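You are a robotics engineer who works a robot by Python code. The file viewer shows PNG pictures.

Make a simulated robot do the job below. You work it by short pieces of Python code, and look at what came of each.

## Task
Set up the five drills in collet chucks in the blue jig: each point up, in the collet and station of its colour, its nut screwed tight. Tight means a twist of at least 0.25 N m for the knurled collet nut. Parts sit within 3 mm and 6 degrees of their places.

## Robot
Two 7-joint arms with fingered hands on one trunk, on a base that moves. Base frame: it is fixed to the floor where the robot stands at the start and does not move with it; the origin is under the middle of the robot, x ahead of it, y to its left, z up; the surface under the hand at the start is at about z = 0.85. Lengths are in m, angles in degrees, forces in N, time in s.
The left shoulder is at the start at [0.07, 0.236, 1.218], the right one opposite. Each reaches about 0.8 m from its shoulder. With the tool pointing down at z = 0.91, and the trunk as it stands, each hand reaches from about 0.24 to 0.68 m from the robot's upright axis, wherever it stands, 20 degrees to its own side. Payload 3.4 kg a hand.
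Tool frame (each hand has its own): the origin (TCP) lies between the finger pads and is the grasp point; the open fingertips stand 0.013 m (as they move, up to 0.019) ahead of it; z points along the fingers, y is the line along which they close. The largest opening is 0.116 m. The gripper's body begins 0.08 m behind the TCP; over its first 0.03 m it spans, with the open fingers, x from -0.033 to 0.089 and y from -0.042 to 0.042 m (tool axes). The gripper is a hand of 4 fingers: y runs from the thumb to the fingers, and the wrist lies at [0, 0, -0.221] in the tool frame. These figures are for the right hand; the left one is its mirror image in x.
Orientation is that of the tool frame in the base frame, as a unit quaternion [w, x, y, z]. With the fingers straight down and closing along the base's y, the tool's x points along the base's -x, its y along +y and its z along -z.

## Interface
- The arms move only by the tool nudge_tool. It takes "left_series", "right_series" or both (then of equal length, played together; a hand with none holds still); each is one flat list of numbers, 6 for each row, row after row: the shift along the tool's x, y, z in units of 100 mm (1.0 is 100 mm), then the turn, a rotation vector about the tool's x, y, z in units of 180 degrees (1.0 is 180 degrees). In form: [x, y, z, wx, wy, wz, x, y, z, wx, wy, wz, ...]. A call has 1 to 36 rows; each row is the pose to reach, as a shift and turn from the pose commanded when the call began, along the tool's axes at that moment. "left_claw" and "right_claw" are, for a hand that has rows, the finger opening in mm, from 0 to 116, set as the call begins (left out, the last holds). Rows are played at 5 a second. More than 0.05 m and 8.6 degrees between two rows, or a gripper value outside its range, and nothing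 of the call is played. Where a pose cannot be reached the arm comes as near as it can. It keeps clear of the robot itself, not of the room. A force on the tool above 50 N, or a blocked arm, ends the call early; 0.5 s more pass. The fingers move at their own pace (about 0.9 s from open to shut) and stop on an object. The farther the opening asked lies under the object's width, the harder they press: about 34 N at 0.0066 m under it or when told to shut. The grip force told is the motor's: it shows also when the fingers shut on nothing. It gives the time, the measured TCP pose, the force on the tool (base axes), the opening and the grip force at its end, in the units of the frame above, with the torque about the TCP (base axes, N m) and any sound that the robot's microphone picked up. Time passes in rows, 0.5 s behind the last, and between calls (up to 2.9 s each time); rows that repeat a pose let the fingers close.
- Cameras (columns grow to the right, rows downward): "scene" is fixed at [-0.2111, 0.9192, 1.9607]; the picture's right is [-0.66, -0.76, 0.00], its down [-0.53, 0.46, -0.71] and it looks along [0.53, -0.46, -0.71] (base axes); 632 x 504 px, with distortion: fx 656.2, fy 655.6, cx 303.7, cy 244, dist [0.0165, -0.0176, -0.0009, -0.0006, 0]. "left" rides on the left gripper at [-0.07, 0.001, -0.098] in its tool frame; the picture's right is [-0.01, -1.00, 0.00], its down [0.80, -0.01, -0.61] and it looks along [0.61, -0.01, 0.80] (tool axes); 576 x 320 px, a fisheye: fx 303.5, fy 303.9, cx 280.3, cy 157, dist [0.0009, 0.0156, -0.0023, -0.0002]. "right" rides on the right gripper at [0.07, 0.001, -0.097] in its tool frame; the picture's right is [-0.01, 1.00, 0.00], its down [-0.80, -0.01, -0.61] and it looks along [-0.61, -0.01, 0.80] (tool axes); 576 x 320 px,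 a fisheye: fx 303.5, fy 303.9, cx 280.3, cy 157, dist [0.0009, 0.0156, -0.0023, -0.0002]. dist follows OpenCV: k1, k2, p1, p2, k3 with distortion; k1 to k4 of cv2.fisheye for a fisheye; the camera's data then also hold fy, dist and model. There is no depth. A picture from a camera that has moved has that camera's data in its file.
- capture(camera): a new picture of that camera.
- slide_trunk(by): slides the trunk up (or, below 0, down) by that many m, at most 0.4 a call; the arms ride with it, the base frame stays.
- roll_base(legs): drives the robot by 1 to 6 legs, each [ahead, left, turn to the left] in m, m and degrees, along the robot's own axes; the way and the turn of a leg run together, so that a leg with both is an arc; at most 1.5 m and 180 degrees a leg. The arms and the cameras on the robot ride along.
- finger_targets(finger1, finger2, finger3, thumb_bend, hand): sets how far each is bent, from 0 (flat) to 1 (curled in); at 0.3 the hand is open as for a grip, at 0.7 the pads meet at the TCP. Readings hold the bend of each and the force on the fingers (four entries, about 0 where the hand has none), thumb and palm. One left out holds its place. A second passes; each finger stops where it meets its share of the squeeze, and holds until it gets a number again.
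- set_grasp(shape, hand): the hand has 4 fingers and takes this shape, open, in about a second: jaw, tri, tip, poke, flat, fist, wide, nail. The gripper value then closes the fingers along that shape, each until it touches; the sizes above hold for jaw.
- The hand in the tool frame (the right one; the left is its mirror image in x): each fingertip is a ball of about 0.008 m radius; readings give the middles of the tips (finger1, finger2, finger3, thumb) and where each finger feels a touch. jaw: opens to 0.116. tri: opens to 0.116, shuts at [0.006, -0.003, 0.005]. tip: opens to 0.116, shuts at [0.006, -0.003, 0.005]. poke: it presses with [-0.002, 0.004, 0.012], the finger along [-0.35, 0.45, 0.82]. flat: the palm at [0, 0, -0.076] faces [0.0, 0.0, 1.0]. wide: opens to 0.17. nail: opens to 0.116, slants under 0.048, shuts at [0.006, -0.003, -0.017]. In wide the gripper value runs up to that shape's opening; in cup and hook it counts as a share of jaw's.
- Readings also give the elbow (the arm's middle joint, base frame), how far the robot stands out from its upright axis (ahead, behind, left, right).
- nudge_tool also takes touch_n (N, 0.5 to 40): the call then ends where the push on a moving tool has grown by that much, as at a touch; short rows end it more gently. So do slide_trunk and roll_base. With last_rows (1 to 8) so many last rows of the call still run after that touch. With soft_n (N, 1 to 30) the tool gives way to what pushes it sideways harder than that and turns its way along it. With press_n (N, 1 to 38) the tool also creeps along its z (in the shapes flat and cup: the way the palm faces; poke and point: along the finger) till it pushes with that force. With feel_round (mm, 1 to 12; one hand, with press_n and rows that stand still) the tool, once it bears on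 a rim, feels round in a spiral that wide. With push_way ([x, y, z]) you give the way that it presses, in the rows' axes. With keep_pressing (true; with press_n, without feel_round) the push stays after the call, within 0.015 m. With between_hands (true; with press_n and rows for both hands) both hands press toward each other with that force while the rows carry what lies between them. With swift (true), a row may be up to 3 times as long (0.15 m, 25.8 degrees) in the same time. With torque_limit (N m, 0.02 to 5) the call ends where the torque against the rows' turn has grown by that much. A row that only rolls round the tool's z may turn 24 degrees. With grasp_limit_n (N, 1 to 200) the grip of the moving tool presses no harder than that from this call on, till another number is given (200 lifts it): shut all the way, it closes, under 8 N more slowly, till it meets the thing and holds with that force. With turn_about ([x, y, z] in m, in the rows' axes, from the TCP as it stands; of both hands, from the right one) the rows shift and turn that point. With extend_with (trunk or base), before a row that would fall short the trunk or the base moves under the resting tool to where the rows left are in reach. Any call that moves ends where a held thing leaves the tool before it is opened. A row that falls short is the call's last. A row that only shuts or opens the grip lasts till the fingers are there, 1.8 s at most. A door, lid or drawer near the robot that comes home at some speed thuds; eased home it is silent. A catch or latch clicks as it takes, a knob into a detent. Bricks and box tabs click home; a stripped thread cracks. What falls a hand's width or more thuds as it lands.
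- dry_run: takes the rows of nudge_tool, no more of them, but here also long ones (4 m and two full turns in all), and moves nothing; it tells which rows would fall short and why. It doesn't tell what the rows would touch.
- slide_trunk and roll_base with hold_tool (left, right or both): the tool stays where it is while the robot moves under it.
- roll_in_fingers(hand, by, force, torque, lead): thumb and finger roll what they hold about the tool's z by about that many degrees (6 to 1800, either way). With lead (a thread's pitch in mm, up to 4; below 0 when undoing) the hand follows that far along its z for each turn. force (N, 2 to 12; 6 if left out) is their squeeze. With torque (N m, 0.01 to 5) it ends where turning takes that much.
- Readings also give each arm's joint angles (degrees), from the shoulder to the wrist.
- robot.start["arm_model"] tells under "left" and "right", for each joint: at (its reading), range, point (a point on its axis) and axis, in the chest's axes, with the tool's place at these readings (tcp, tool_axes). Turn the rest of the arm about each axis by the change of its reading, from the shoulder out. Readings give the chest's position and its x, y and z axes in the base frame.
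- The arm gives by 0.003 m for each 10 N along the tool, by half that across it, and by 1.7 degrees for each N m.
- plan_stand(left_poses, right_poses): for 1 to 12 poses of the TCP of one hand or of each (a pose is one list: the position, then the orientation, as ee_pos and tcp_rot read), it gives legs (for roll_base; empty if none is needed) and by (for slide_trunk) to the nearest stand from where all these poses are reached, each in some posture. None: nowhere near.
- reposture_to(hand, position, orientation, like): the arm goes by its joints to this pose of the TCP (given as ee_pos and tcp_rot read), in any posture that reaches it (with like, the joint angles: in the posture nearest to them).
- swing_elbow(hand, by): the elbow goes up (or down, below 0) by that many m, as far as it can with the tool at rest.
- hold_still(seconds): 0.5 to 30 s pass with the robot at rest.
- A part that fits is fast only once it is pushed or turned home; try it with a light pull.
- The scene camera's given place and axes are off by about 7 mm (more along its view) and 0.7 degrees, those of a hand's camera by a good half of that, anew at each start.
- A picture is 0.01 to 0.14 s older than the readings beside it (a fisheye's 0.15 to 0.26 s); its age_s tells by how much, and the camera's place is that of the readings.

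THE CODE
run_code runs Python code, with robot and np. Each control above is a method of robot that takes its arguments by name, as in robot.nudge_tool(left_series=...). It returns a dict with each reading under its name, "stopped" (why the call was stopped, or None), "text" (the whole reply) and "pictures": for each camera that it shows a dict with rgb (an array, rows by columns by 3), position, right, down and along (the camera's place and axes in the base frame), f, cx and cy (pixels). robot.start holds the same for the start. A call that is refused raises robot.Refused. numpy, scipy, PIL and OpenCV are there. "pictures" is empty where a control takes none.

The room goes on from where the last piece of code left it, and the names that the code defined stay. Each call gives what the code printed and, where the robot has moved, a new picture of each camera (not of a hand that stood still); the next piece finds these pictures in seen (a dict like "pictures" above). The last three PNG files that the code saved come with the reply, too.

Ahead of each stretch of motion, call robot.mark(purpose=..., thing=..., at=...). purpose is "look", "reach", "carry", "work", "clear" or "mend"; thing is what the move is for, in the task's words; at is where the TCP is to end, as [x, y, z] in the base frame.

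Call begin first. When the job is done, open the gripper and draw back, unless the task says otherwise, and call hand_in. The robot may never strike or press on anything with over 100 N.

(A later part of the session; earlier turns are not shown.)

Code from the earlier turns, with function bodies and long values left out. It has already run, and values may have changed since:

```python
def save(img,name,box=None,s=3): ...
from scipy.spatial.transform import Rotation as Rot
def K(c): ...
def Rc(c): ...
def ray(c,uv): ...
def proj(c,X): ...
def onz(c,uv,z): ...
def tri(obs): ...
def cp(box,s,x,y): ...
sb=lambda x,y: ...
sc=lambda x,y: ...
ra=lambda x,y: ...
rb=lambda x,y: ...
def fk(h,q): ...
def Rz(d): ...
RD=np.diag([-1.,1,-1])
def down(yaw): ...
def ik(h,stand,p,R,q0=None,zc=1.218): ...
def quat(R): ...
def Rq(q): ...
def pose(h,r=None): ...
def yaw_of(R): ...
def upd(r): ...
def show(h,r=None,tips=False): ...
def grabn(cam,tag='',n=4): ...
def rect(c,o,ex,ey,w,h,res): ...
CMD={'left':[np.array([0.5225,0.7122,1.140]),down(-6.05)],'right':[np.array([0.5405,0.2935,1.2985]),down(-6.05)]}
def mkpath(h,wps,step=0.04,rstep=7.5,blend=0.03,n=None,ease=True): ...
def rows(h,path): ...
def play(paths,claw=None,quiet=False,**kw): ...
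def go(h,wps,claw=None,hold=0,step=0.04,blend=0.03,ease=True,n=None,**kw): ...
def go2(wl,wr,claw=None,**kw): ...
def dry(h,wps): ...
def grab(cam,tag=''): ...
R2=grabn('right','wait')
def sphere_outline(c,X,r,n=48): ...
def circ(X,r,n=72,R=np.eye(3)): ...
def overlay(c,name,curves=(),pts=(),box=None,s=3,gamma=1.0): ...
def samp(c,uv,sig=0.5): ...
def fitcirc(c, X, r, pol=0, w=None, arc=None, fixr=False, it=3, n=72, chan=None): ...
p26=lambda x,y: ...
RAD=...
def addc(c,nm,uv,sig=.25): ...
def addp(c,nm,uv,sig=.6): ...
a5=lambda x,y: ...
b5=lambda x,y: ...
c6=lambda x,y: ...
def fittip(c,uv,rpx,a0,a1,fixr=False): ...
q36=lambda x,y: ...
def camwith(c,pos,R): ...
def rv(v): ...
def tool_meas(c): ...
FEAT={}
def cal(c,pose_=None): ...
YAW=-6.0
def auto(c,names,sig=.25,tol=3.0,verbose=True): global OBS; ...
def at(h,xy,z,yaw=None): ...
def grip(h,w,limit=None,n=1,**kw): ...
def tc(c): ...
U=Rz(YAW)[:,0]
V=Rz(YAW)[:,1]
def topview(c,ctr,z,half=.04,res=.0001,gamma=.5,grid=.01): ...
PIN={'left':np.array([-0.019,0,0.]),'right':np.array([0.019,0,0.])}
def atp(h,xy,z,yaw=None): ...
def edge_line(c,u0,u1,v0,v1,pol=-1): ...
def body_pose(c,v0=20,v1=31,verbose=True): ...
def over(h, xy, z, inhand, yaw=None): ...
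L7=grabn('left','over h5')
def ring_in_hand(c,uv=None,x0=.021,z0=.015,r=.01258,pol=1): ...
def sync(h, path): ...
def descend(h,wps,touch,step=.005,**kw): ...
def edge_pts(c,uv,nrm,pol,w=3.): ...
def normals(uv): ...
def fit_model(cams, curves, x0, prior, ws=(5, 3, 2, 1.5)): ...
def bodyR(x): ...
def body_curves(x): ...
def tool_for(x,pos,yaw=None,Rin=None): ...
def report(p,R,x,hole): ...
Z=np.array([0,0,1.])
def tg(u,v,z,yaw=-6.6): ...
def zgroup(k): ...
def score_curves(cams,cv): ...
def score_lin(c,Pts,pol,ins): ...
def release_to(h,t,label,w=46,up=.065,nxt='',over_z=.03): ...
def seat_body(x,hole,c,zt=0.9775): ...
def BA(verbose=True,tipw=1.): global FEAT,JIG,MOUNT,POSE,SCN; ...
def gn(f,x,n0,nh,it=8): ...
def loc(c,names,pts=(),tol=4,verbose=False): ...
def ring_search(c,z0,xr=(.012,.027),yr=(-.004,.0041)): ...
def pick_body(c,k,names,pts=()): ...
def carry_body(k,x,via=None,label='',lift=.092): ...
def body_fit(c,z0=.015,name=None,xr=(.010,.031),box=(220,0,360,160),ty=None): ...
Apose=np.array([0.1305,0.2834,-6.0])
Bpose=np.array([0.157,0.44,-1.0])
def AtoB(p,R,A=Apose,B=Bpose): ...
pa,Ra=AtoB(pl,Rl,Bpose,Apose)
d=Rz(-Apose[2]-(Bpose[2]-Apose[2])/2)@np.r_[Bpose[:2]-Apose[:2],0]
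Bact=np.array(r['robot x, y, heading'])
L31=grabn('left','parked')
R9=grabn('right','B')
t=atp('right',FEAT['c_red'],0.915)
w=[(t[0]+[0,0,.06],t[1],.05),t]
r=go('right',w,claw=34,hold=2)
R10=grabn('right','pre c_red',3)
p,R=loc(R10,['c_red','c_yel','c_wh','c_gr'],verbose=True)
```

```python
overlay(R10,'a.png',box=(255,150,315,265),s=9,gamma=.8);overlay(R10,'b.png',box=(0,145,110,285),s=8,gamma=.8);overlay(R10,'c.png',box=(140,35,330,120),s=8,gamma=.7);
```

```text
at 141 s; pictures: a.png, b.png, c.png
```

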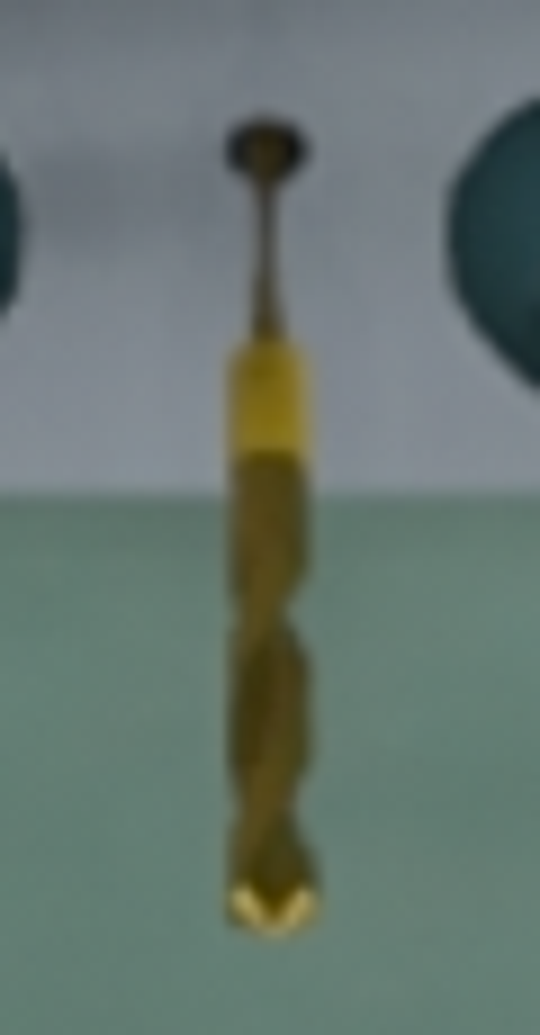

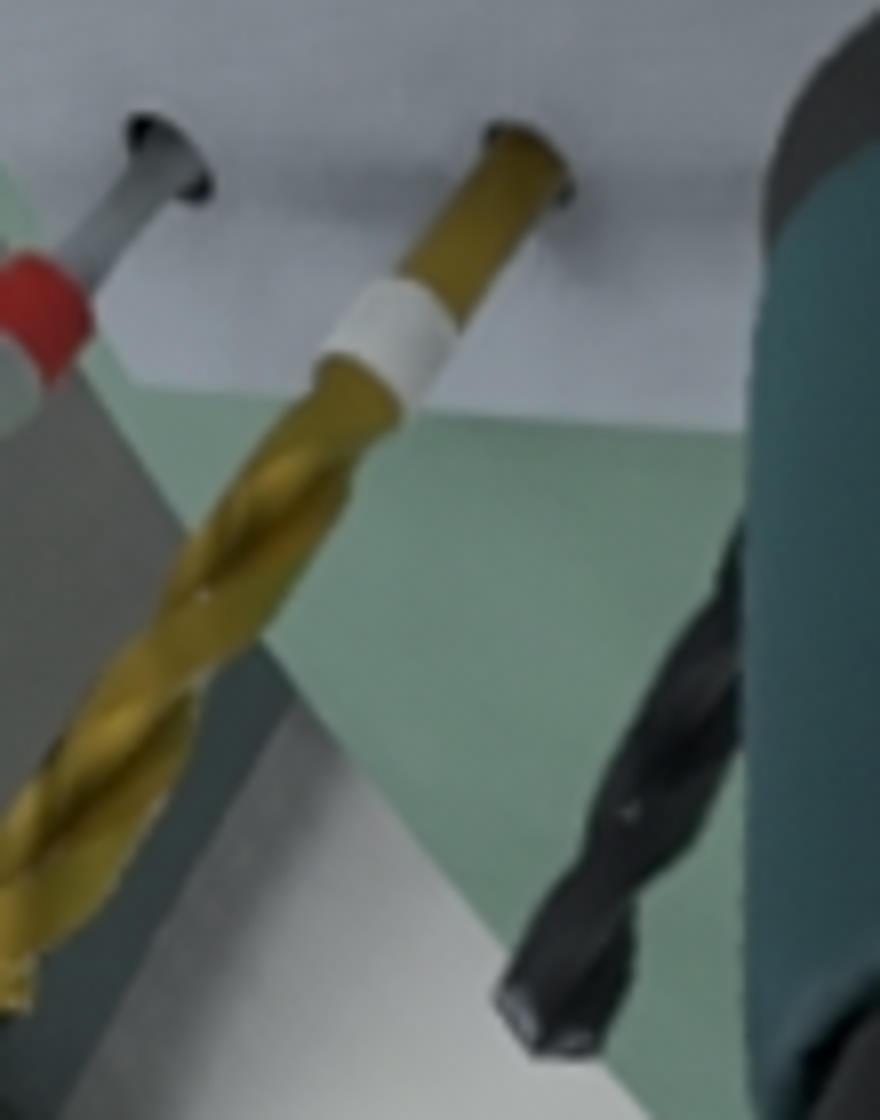

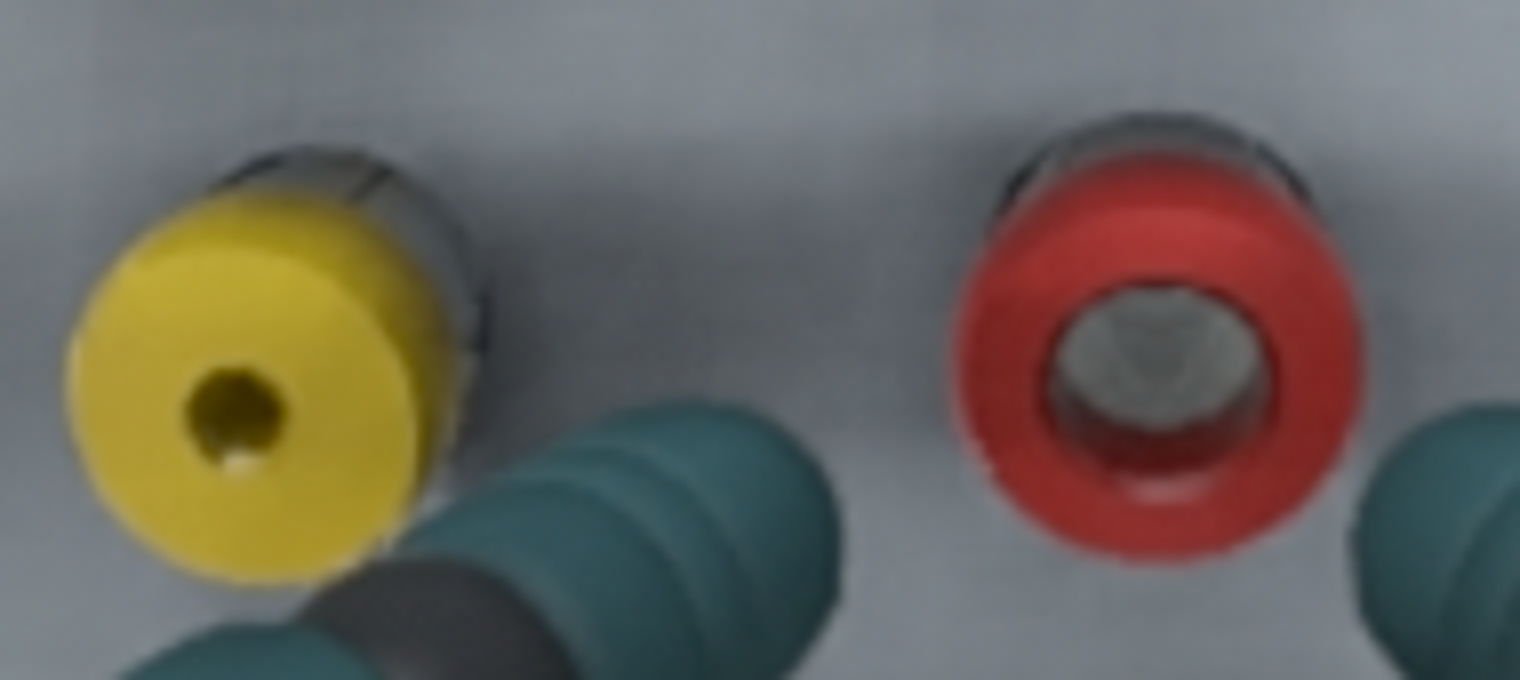

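```python
RC=.0117
def collet_fit(c,X,frame='world',fixz=True,ri=None):
    cc=cal(c) if frame=='world' else tc(c);X=np.array(X,float)
    d=X-cc['position'];az=np.degrees(np.arctan2(d[1],d[0]));t=np.radians(np.linspace(az-75,az+75,40))
    def cur(x):
        Y=np.r_[x,X[2]];o=[(0,Y+RC*np.c_[np.cos(t),np.sin(t),0*t],0,Y)]
        if ri: t2=np.radians(np.linspace(az+80,az+280,40));o.append((0,Y+ri*np.c_[np.cos(t2),np.sin(t2),0*t2],0,Y))
        return o
    best=None
    for dx in np.arange(-.004,.0041,.0005):
        for dy in np.arange(-.003,.0031,.0005):
            s=score_curves([cc],cur(X[:2]+[dx,dy]))
            if best is None or s>best[0]: best=(s,X[:2]+[dx,dy])
    x,mad,cv=fit_model([cc],cur,best[1],[.005,.005],(1.5,1.5));return np.r_[x,X[2]],mad,cv
for k in('c_red','c_yel','c_wh'):
    for c in(R10,R2):
        cc=cal(c);d=FEAT[k]-cc['position'];az=np.degrees(np.arctan2(d[1],d[0]))
        o=fitcirc(cc,FEAT[k],.0118,0,arc=(az-95,az+95));o2=fitcirc(cc,FEAT[k],RAD[k][0],1,arc=(az+80,az+280));print(k,(o['X']-FEAT[k])*1000,o['r'],o['mad'],(o2['X']-FEAT[k])*1000,o2['r'])
CMD['right'][0]=p.copy()
r=go('right',[atp('right',FEAT['c_red'],0.8868)],step=.02,hold=1)
R11=grabn('right','around c_red',2);x,mad,cv=collet_fit(R11,[-.019,0,0],'hand');print(x*1000,mad)
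overlay(R11,'a.png',cv,box=(210,40,350,160),s=6,gamma=.7);
```

```text
c_red [0.4294 0.3984 0.    ] 0.011654190484112521 0.13254942816286763 [0.5994 0.3629 0.    ] 0.007299362514698487
c_red [-0.5329 -0.4117  0.    ] 0.012389033199998404 0.09355442401190131 [0.4306 0.1415 0.    ] 0.006973625188141561
c_yel [0.1681 0.5234 0.    ] 0.012278323391183413 0.12618081356802222 [ 0.0093 -0.1629  0.    ] 0.0030815015386436552
c_yel [0.4106 0.0779 0.    ] 0.01182253070276446 0.061160968156990486 [0.1631 0.1508 0.    ] 0.0028029819909680164
c_wh [ 0.3555 -0.3915  0.    ] 0.011628526731079948 0.09423787078906767 [0.0439 0.289  0.    ] 0.005155604190672674
c_wh [ 0.3011 -0.1892  0.    ] 0.011904382139763466 0.11291070641640391 [ 0.1047 -0.3045  0.    ] 0.005076973043310348
right t 142.4 pos [0.5269 0.0367 0.884 ] yaw -6.2 z [-0.    -0.002 -1.   ] F [0.5, 0.3, 0.3] T [0.01, 0.0, -0.01] w 0.0347 g 0.0 q [96.0, 87.1, -115.8, 114.3, 81.6, -71.8, -56.5] stop None
   meas-cmd mm [ 1.9  0.8 -2.8] rot [-0.11  0.01 -0.19]
[-18.9252   0.4171   0.    ] 0.10578473477736106
at 142 s; pictures: scene, right, a.png
```

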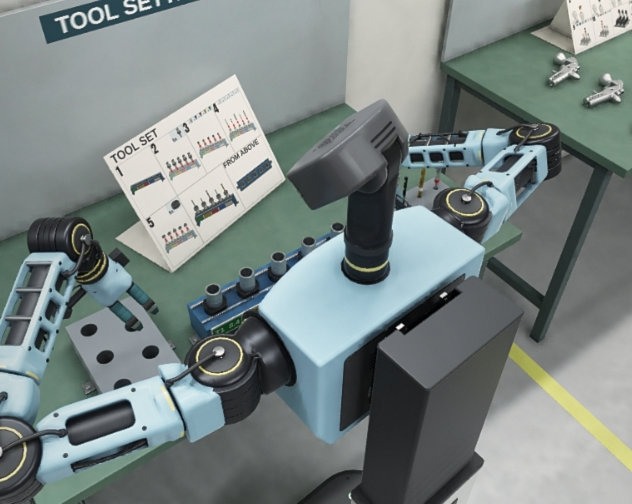

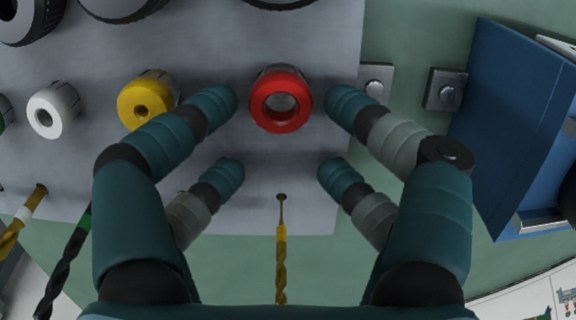

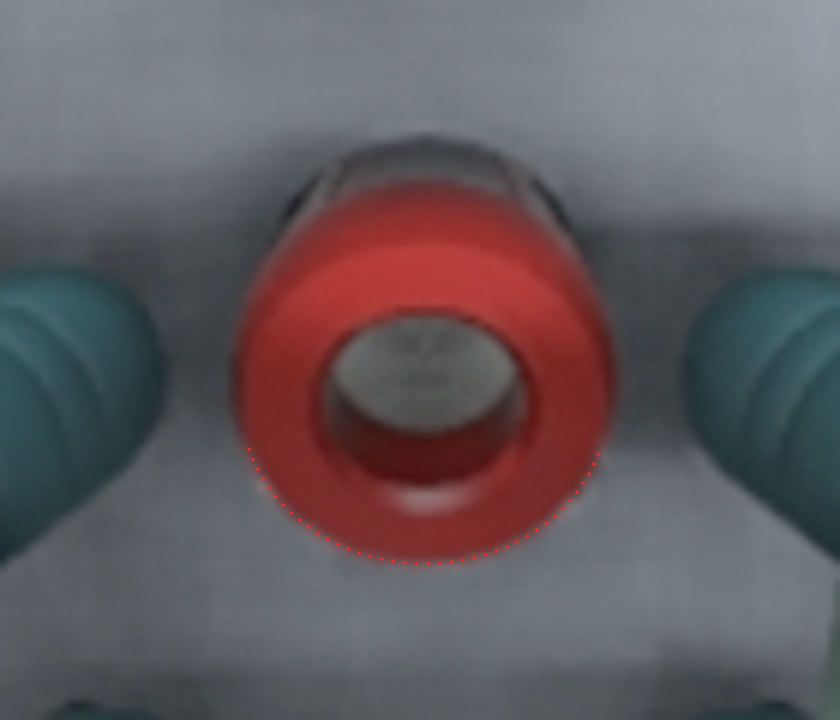

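```python
addp(R10,'sTl',p26(942,186));addp(R10,'sJr',p26(1108,198));addp(R10,'dyb',p26(739,433));addp(R10,'dyt',p26(741,652))
addp(R11,'sTl',(374.0,86.0),.8);addp(R11,'sJr',(447.5,92.0),.8)
RAD.update({'c_red':(.0068,1),'c_yel':(.0029,1),'c_wh':(.0052,1),'c_gr':(.0047,1)})
p,R=loc(R11,['c_yel','c_wh']);BA();p,R=POSE[R11['id']];print(p,POSE[R10['id']][0]-R10['cp'])
x,mad,cv=collet_fit(R11,[-.019,0,FEAT['c_red'][2]-p[2]],'hand');print(x*1000,mad)
d=Rz(YAW)@np.r_[x[0]+.019,x[1],0]
assert np.linalg.norm(d)<.002
CMD['right'][0]=p.copy();R=CMD['right'][1]
r=play({'right':[(p+d,R)]*8},{'right':0},grasp_limit_n=9);show('right',tips=True);print(r.get('right_touch'))
R12=grabn('right','grip c_red',2);x,mad,cv=collet_fit(R12,x,'hand');print(x*1000,mad)
overlay(R12,'a.png',cv,box=(210,40,350,200),s=6,gamma=.7);
```

```text
loc ['c_yel', 'c_wh'] [0.5263 0.0353 0.8852] vs cmd [ 1.3 -0.6 -1.6] [-0.22 -0.17 -0.06]
cost 80.00752639548867 884 tip [0.008  0.0001]
left [ 1.461   3.6348 -3.8371] [ 0.3501  0.5863 -0.2602] sd [0.4 0.3 1.1]
right [ 3.7026  0.1552 -6.2859] [ 0.2195 -0.0323 -0.3455] sd [0.5 0.4 1.1]
scene [ 0.2745  1.0656 -5.3167] [-0.1223 -0.2074 -0.2348] sd [4.1 3.1 3.9]
[(0, 'trayA', array([-1. , -0.4])), (0, 'b1', array([-0.1,  1. ])), (1, 'sJr', array([-0.1,  1. ])), (4, 'h4', array([-0. ,  0.8])), (35, 'blkB', array([-0.9, -0. ])), (51, 'sJr', array([-0.1, -1. ])), (52, 'sTl', array([0.2, 1.2]))]
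[0.526  0.0353 0.8849] [-0.0024 -0.0017  0.0005]
[-19.9427   0.385    1.6582] 0.09687874405248859
right t 144.9 pos [0.5251 0.0374 0.886 ] yaw -6.2 z [ 0.002 -0.002 -1.   ] F [-1.0, 0.0, 0.2] T [0.03, 0.01, -0.01] w 0.0146 g 4.2 q [95.9, 87.2, -115.7, 114.6, 81.5, -71.9, -56.4] stop None
   meas-cmd mm [-0.1  1.6  1.1] rot [-0.12 -0.11 -0.19]
right t 144.9 pos [0.5251 0.0374 0.886 ] yaw -6.2 z [ 0.002 -0.002 -1.   ] F [-1.0, 0.0, 0.2] T [0.03, 0.01, -0.01] w 0.0146 g 4.2 q [95.9, 87.2, -115.7, 114.6, 81.5, -71.9, -56.4] stop None
   tips [[0.0184, 0.019, 0.0039], [-0.0185, 0.006, 0.0036], [-0.018, -0.0059, 0.0042], [0.0185, -0.0168, 0.0041]] ff [4.1, 0.0, 0.0, 0.1, 4.1, 0.0] bend [0.63, 0.71, 0.71, 0.63]
[[0.0203, 0.0126, 0.0031], None, None, [0.02, -0.0112, 0.0043]]
[-19.5529   1.6061   1.6582] 0.22114486488935214
at 145 s; pictures: scene, right, a.png
```

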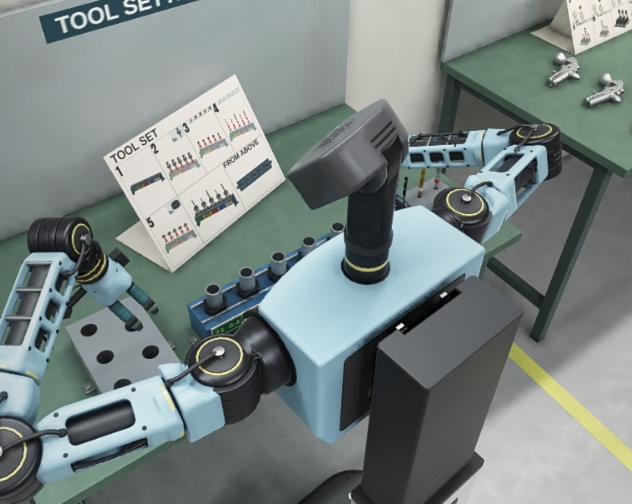

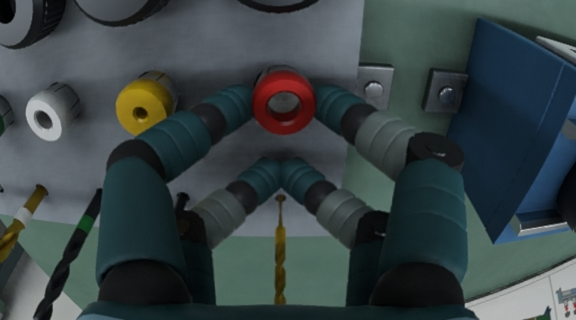

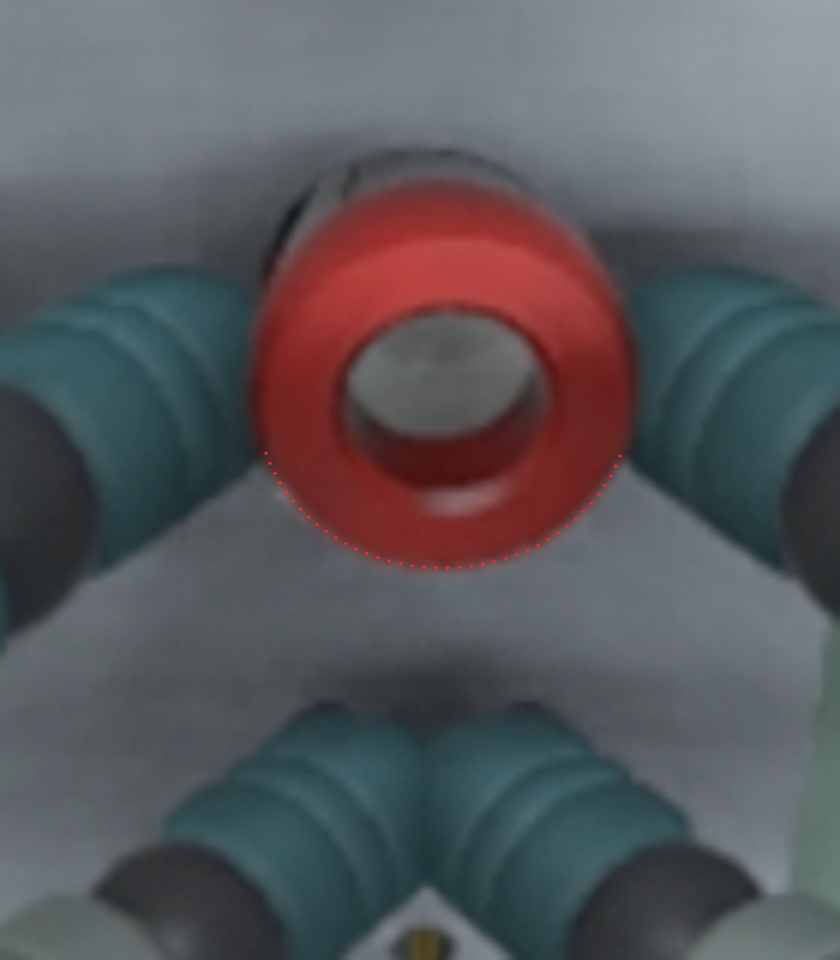

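```python
CMD['right'][0]=p+d
def carry_collet(k,x,z=1.024,label=''):
    p,R=CMD['right'];t=over('right',FEAT[k],z,x)
    robot.mark(purpose='carry',thing=label,at=list(t[0]))
    pre=[(p+[0,0,dz],R) for dz in(0,.003,.010)]
    CMD['right']=[p+[0,0,.010],R]
    w=[(np.r_[p[:2]-.004*U[:2],0.985],R,.05),(np.r_[(t[0]-V*((t[0]-FEAT['h5'])@V+.075))[:2],1.04],R,.05),t]
    path=mkpath('right',w,step=.04);CMD['right']=[p,R]
    r=play({'right':pre+path+[path[-1]]});show('right',tips=True);return r
r=carry_collet('B3',x,label='red collet to station T3')
R13=grabn('right','over B3',3);L32=grabn('left','watch',3)
save(R13['rgb'],'a.png',None,2.6);save(L32['rgb'][::-1,::-1].copy(),'b.png',(240,50,360,200),7)
```

```text
right t 148.8 pos [0.562  0.3345 1.0243] yaw -6.2 z [-0.    -0.004 -1.   ] F [-0.1, 0.3, -0.1] T [-0.02, -0.02, 0.0] w 0.0139 g 9.4 q [108.0, 37.4, -103.5, 113.8, 101.9, -82.4, -11.1] stop None
   meas-cmd mm [1.9 3.4 0.3] rot [-0.23  0.01 -0.19]
right t 148.8 pos [0.562  0.3345 1.0243] yaw -6.2 z [-0.    -0.004 -1.   ] F [-0.1, 0.3, -0.1] T [-0.02, -0.02, 0.0] w 0.0139 g 9.4 q [108.0, 37.4, -103.5, 113.8, 101.9, -82.4, -11.1] stop None
   tips [[0.0182, 0.0183, 0.0042], [-0.0185, 0.006, 0.0036], [-0.018, -0.0059, 0.0042], [0.0185, -0.0168, 0.0041]] ff [7.0, 0.0, 0.0, 0.1, 7.1, 0.0] bend [0.63, 0.71, 0.71, 0.63]
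at 149 s; pictures: scene, right, a.png, b.png
```

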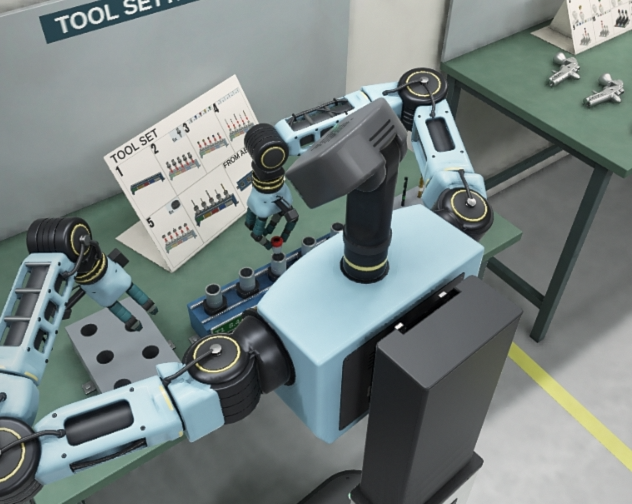

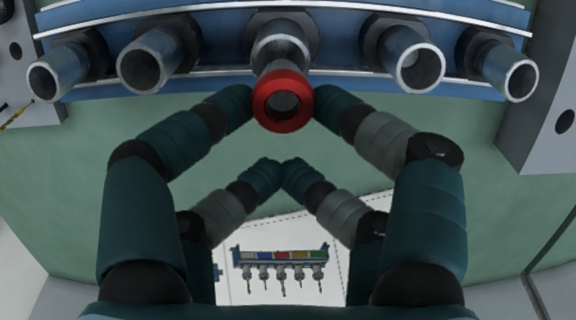

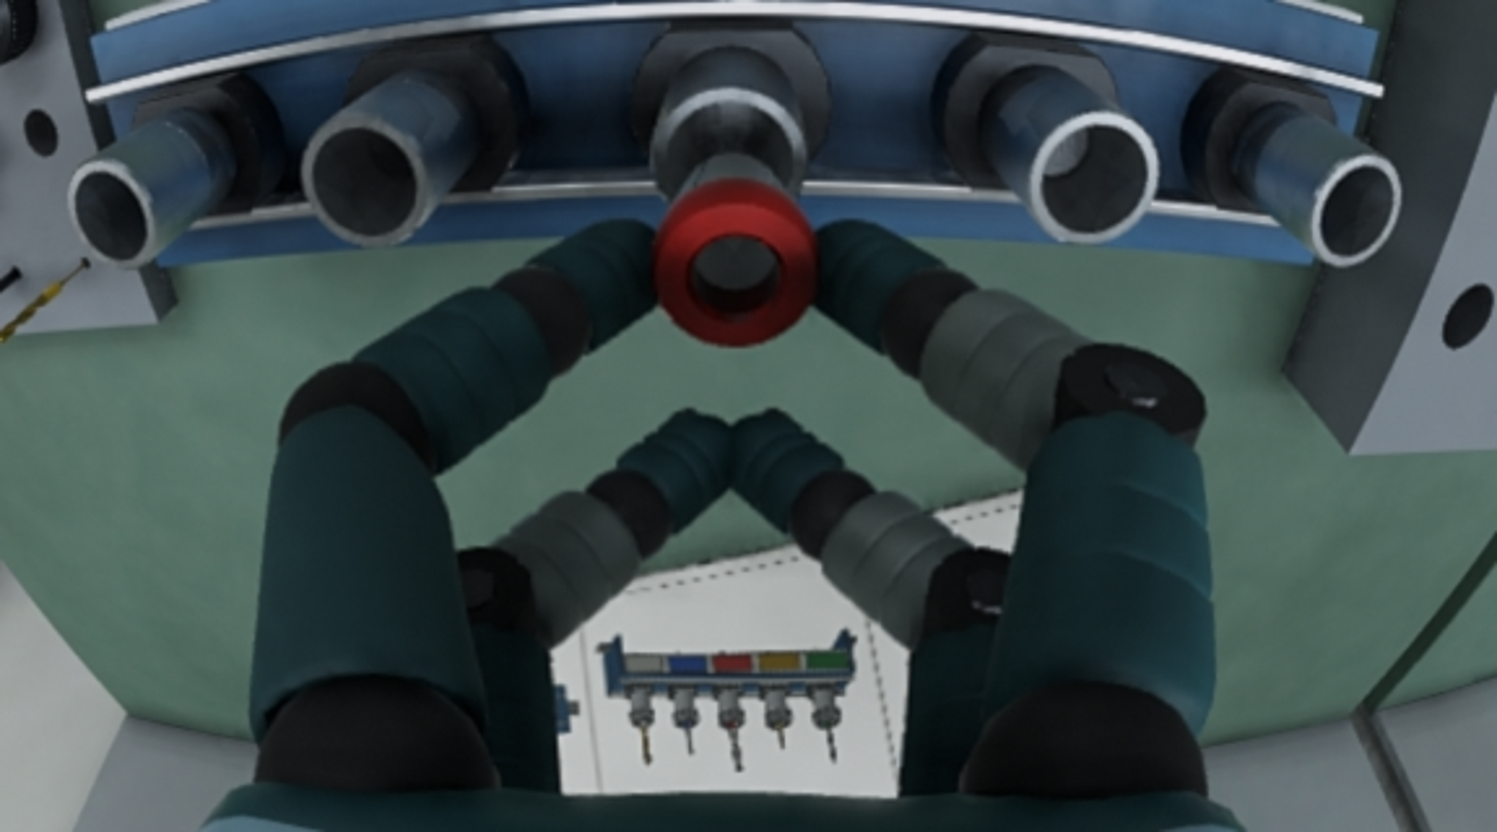

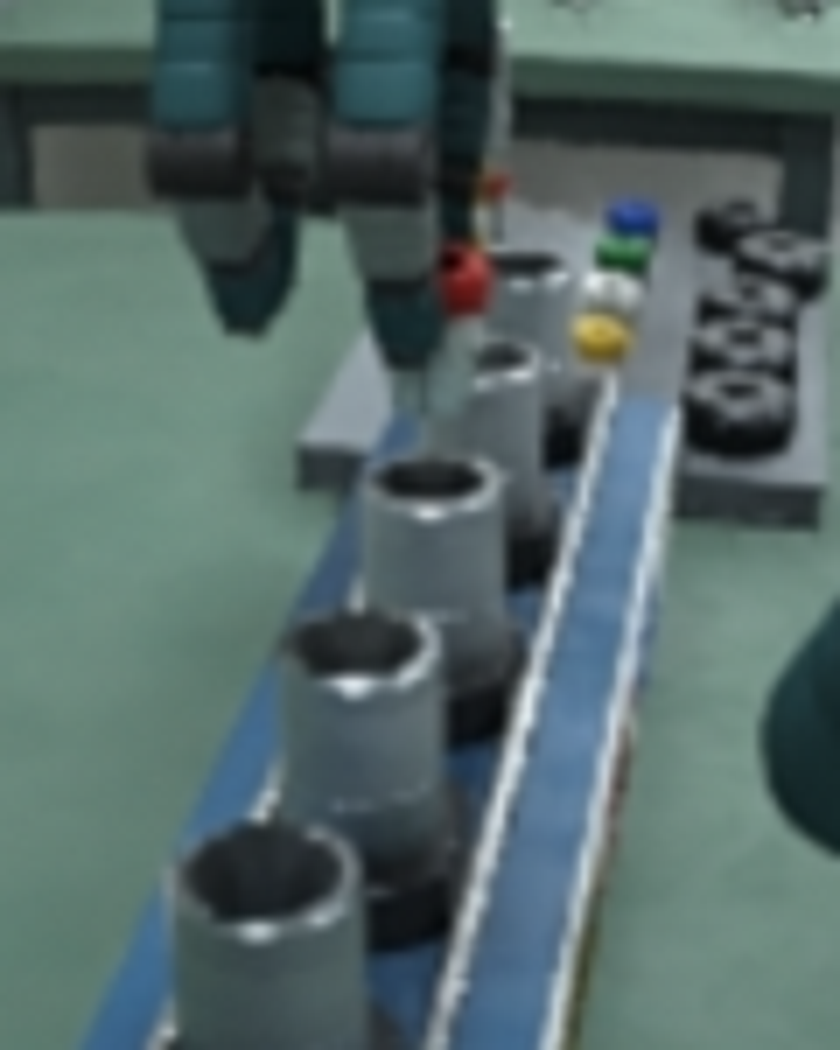

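```python
p,R=loc(R13,['B1','B2','B4','B5'],verbose=True)
x,mad,cv=collet_fit(R13,x,'hand');print(x*1000,mad)
cc=tc(R13);E=onz(cc,p26(731,153),x[2]-.034);print('low end near edge',E*1000)
top=p+R@RD.T@x;print((top-FEAT['B3'])@np.c_[U,V,Z]*1000)
overlay(R13,'a.png',cv+[proj(cc,circ(x-[0,0,.034],.009))],box=(210,10,350,150),s=6,gamma=.7);
```

```text
B1 d mm [-0.  -0.1] r 12.54 mad 0.06 n 72
   B2 d mm [0.  0.1] r 12.62 mad 0.06 n 72
   B4 d mm [-0. -0.] r 12.68 mad 0.07 n 72
   B5 d mm [ 0.1 -0. ] r 12.60 mad 0.07 n 72
loc ['B1', 'B2', 'B4', 'B5'] [0.5615 0.3326 1.0246] vs cmd [1.3 1.6 0.6] [-0.45 -0.12 -0.1 ]
[-20.0663   1.2266   1.6582] 0.18273781566655778
low end near edge [-27.6931   0.5812 -32.3418]
[ 0.6544  1.3817 48.8356]
at 149 s; pictures: a.png
```

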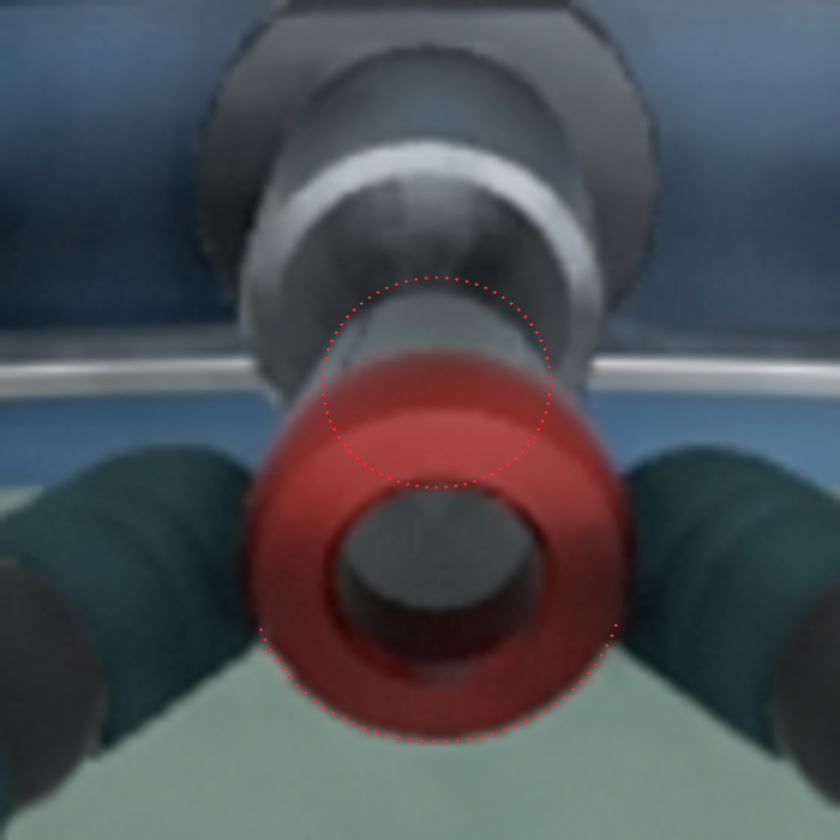

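```python
CMD['right'][0]=p.copy();xin=(-.0196,.0009)
go('right',[over('right',FEAT['B3'],1.012,xin),over('right',FEAT['B3'],0.997,xin)],step=.014,ease=False,blend=.005)
r=descend('right',[over('right',FEAT['B3'],0.980,xin)],4,step=.003);show('right',tips=True)
R14=grabn('right','in B3',3);L33=grabn('left','watch',3)
p,R=loc(R14,['B1','B2','B4','B5']);x,mad,cv=collet_fit(R14,x,'hand');top=p+R@RD.T@x;print(x*1000,(top-FEAT['B3'])@np.c_[U,V,Z]*1000)
overlay(R14,'a.png',cv,box=(210,10,350,150),s=6,gamma=.7);save(L33['rgb'][::-1,::-1].copy(),'b.png',(260,70,340,160),10)
```

```text
right t 149.8 pos [0.5592 0.333  0.9973] yaw -6.2 z [-0.    -0.004 -1.   ] F [-0.8, -0.9, -0.1] T [0.01, 0.01, 0.02] w 0.0139 g 8.8 q [107.2, 37.4, -106.8, 114.8, 99.8, -79.0, -10.6] stop None
   meas-cmd mm [-1.1  1.2  0.3] rot [-0.23  0.01 -0.19]
right t 151.4 pos [0.5607 0.3326 0.9888] yaw -6.2 z [-0.    -0.004 -1.   ] F [-0.6, -0.1, 1.8] T [-0.02, 0.05, 0.02] w 0.014 g 9.0 q [106.0, 37.3, -107.2, 114.5, 98.6, -78.3, -10.6] stop stopped in row 6 (right hand): the force on the tool changed by as much as was asked; the commanded pose now lies on the row's line, as far along as the tool got
   meas-cmd mm [0.4 0.8 8.8] rot [-0.23  0.01 -0.19]
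right t 151.4 pos [0.5607 0.3326 0.9888] yaw -6.2 z [-0.    -0.004 -1.   ] F [-0.6, -0.1, 1.8] T [-0.02, 0.05, 0.02] w 0.014 g 9.0 q [106.0, 37.3, -107.2, 114.5, 98.6, -78.3, -10.6] stop stopped in row 6 (right hand): the force on the tool changed by as much as was asked; the commanded pose now lies on the row's line, as far along as the tool got
   tips [[0.0182, 0.0183, 0.0042], [-0.0185, 0.006, 0.0036], [-0.018, -0.0059, 0.0042], [0.0185, -0.0168, 0.0041]] ff [8.6, 0.0, 0.0, 0.1, 8.5, 0.0] bend [0.64, 0.71, 0.71, 0.63]
loc ['B1', 'B2', 'B4', 'B5'] [0.56   0.3318 0.9876] vs cmd [-0.3 -0.  -1.2] [-0.26 -0.02 -0.08]
[-20.0381   0.869    1.6582] [-0.7418 -0.0297 11.8449]
at 151 s; pictures: scene, right, a.png, b.png
```

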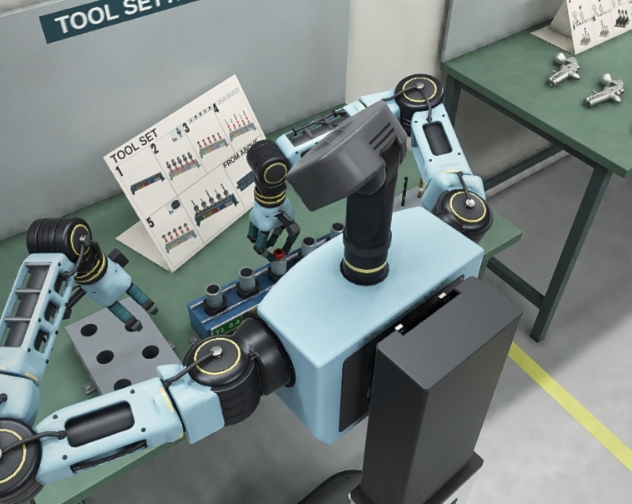

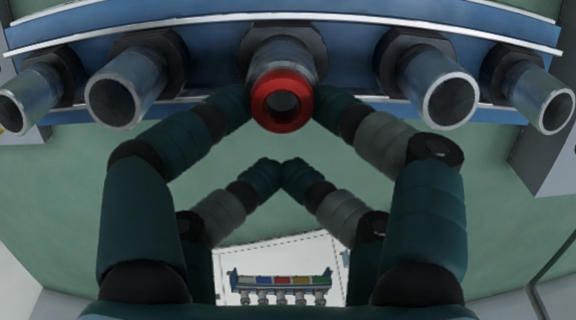

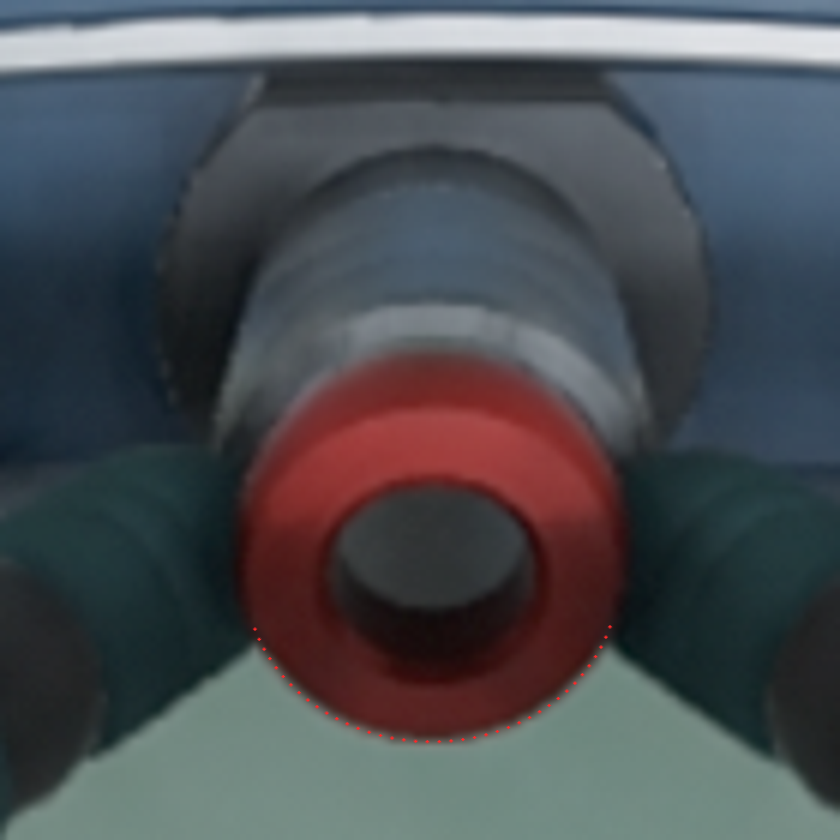

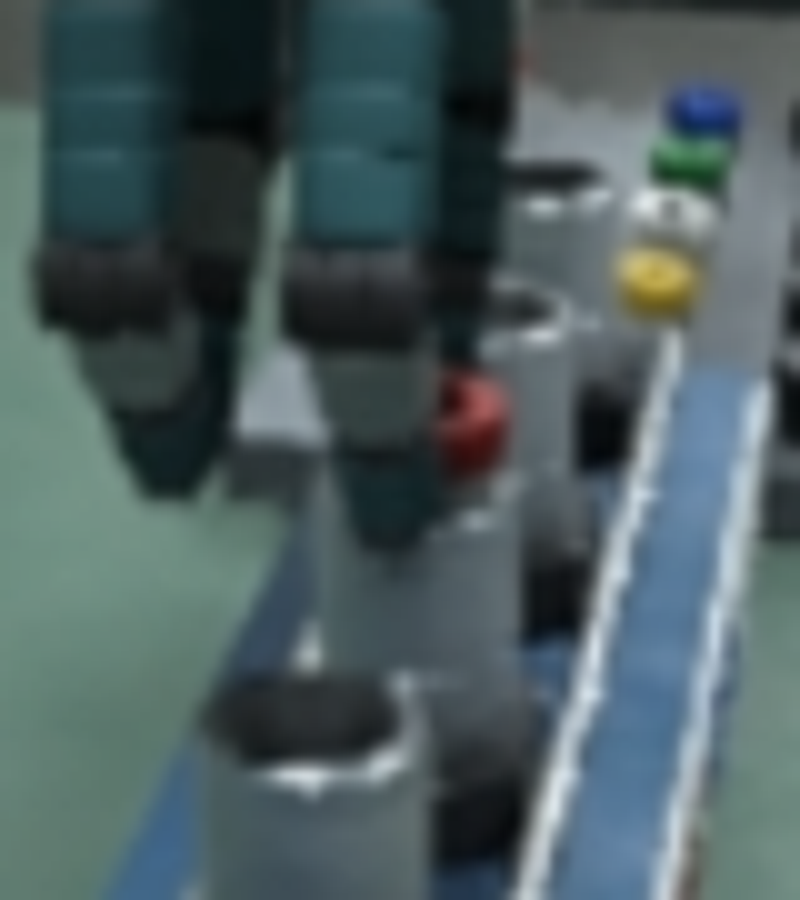

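```python
CMD['right'][0]=p.copy()
def to_tray(t,label,zclear=1.02):
    p,R=CMD['right'];robot.mark(purpose='reach',thing=label,at=list(t[0]))
    w=[(np.r_[p[:2],zclear+.01],R,.025),(np.r_[(p-V*((p-FEAT['h5'])@V+.07))[:2],zclear+.005],t[1],.05),(np.r_[t[0][:2]-.006*U[:2],max(t[0][2]+.05,.99)],t[1],.05),t]
    return go('right',w,step=.045,hold=2)
robot.mark(purpose='clear',thing='red collet in T3',at=list(p+[0,0,.04]))
r=play({'right':[(p,CMD['right'][1])]*2},{'right':34})
R15=grabn('right','released B3',2);p,R=loc(R15,['B1','B2','B4','B5'])
cc=cal(R15);best=[]
for dz in np.arange(.005,.0131,.0005):
    X=FEAT['B3']+[0,0,dz];t_=np.radians(np.linspace(-80,70,40));best.append((score_curves([cc],[(0,X+RC*np.c_[np.cos(t_),np.sin(t_),0*t_],0,X)]),dz))
print(max(best))
overlay(R15,'a.png',[proj(cc,circ(FEAT['B3']+[0,0,max(best)[1]],RC))],box=(210,10,350,150),s=6,gamma=.7);
```

```text
right t 152.6 pos [0.56   0.3323 0.9872] yaw -6.2 z [-0.    -0.004 -1.   ] F [-0.5, 0.7, 0.9] T [-0.02, 0.02, 0.01] w 0.0351 g 0.2 q [106.0, 37.4, -107.3, 114.7, 98.4, -78.2, -10.4] stop None
   meas-cmd mm [ 0.   0.5 -0.4] rot [-0.23  0.01 -0.19]
loc ['B1', 'B2', 'B4', 'B5'] [0.5594 0.3315 0.9872] vs cmd [-0.6 -0.3 -0.4] [-0.27 -0.08 -0.1 ]
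(np.float64(56.00651984412127), np.float64(0.0055))
at 153 s; pictures: scene, right, a.png
```

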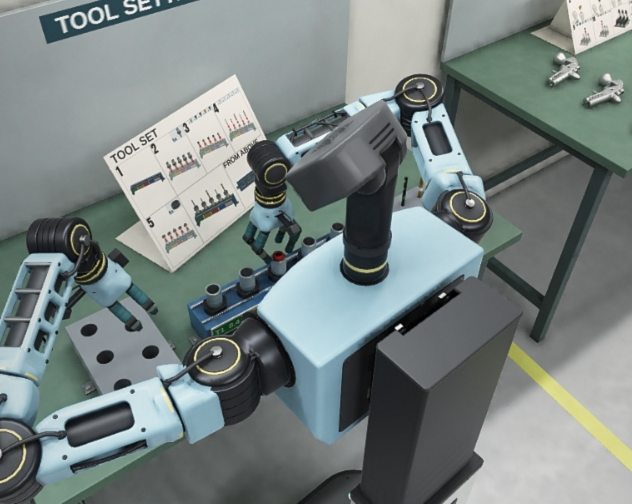

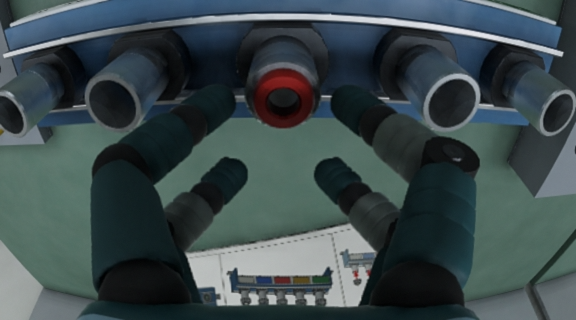

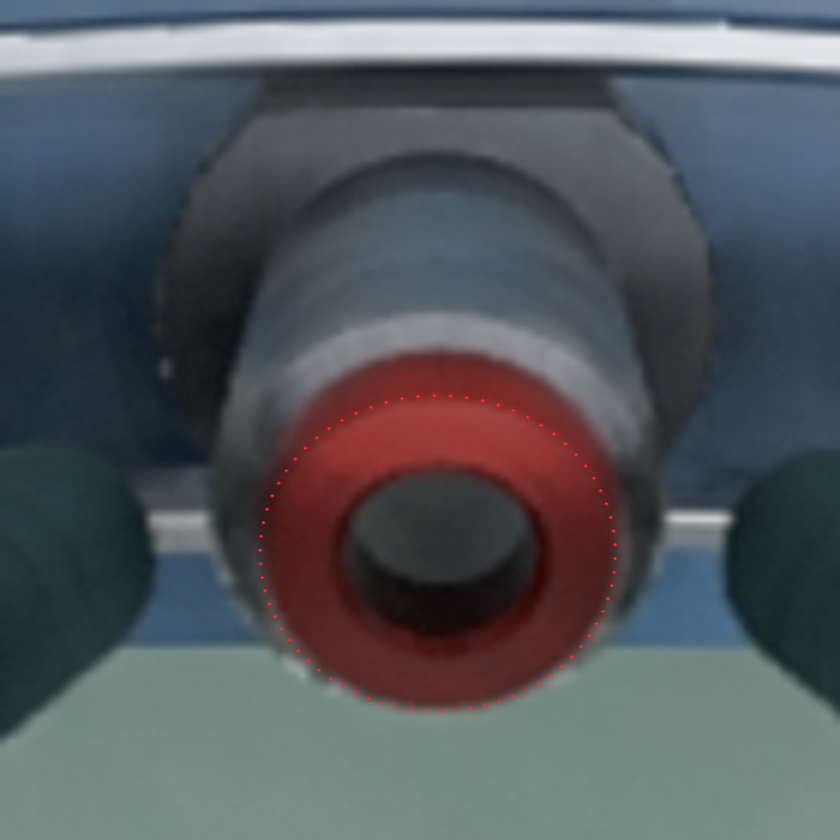

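```python
CMD['right'][0]=p.copy()
FEAT['C3']=FEAT['B3']+[0,0,.0055]
RAD.update({'C3':RAD['c_red'],'C2':RAD['c_yel'],'C5':RAD['c_wh'],'C1':RAD['c_gr'],'C4':RAD['c_bl']})
ARR_T=np.array([-.0010,-.0015,0.]);ARR_J=np.array([.0012,.0016,.0005])
t=atp('right',FEAT['c_yel'],0.8885)
r=to_tray((t[0]-ARR_T,t[1]),'yellow collet')
R16=grabn('right','around c_yel',2);save(R16['rgb'],'b.png',None,2.6)
p,R=loc(R16,['c_yel','c_wh','c_gr','c_bl'],verbose=True)
x,mad,cv=collet_fit(R16,RD@R.T@(FEAT['c_yel']-p),'hand');print(x*1000,mad)
```

```text
right t 156.1 pos [ 0.52   -0.0183  0.8906] yaw -6.2 z [-0.    -0.002 -1.   ] F [-0.3, -0.4, -0.1] T [-0.05, 0.01, -0.02] w 0.0351 g 0.0 q [97.7, 92.3, -115.3, 108.6, 83.7, -73.4, -67.8] stop None
   meas-cmd mm [-0.1  0.   2.1] rot [-0.11  0.01 -0.19]
   c_yel d mm [-0.  0.] r 2.98 mad 0.25 n 62
   c_wh d mm [ 0. -0.] r 5.17 mad 0.13 n 63
skip c_gr (0.12525052125688063, 60, np.float64(0.005349053743934923))
loc ['c_yel', 'c_wh'] [ 0.5197 -0.02    0.891 ] vs cmd [-0.4 -1.7  2.5] [-0.14 -0.1  -0.11]
[-19.1415   0.1013  -4.4792] 0.1064846336057521
at 156 s; pictures: scene, right, b.png
```

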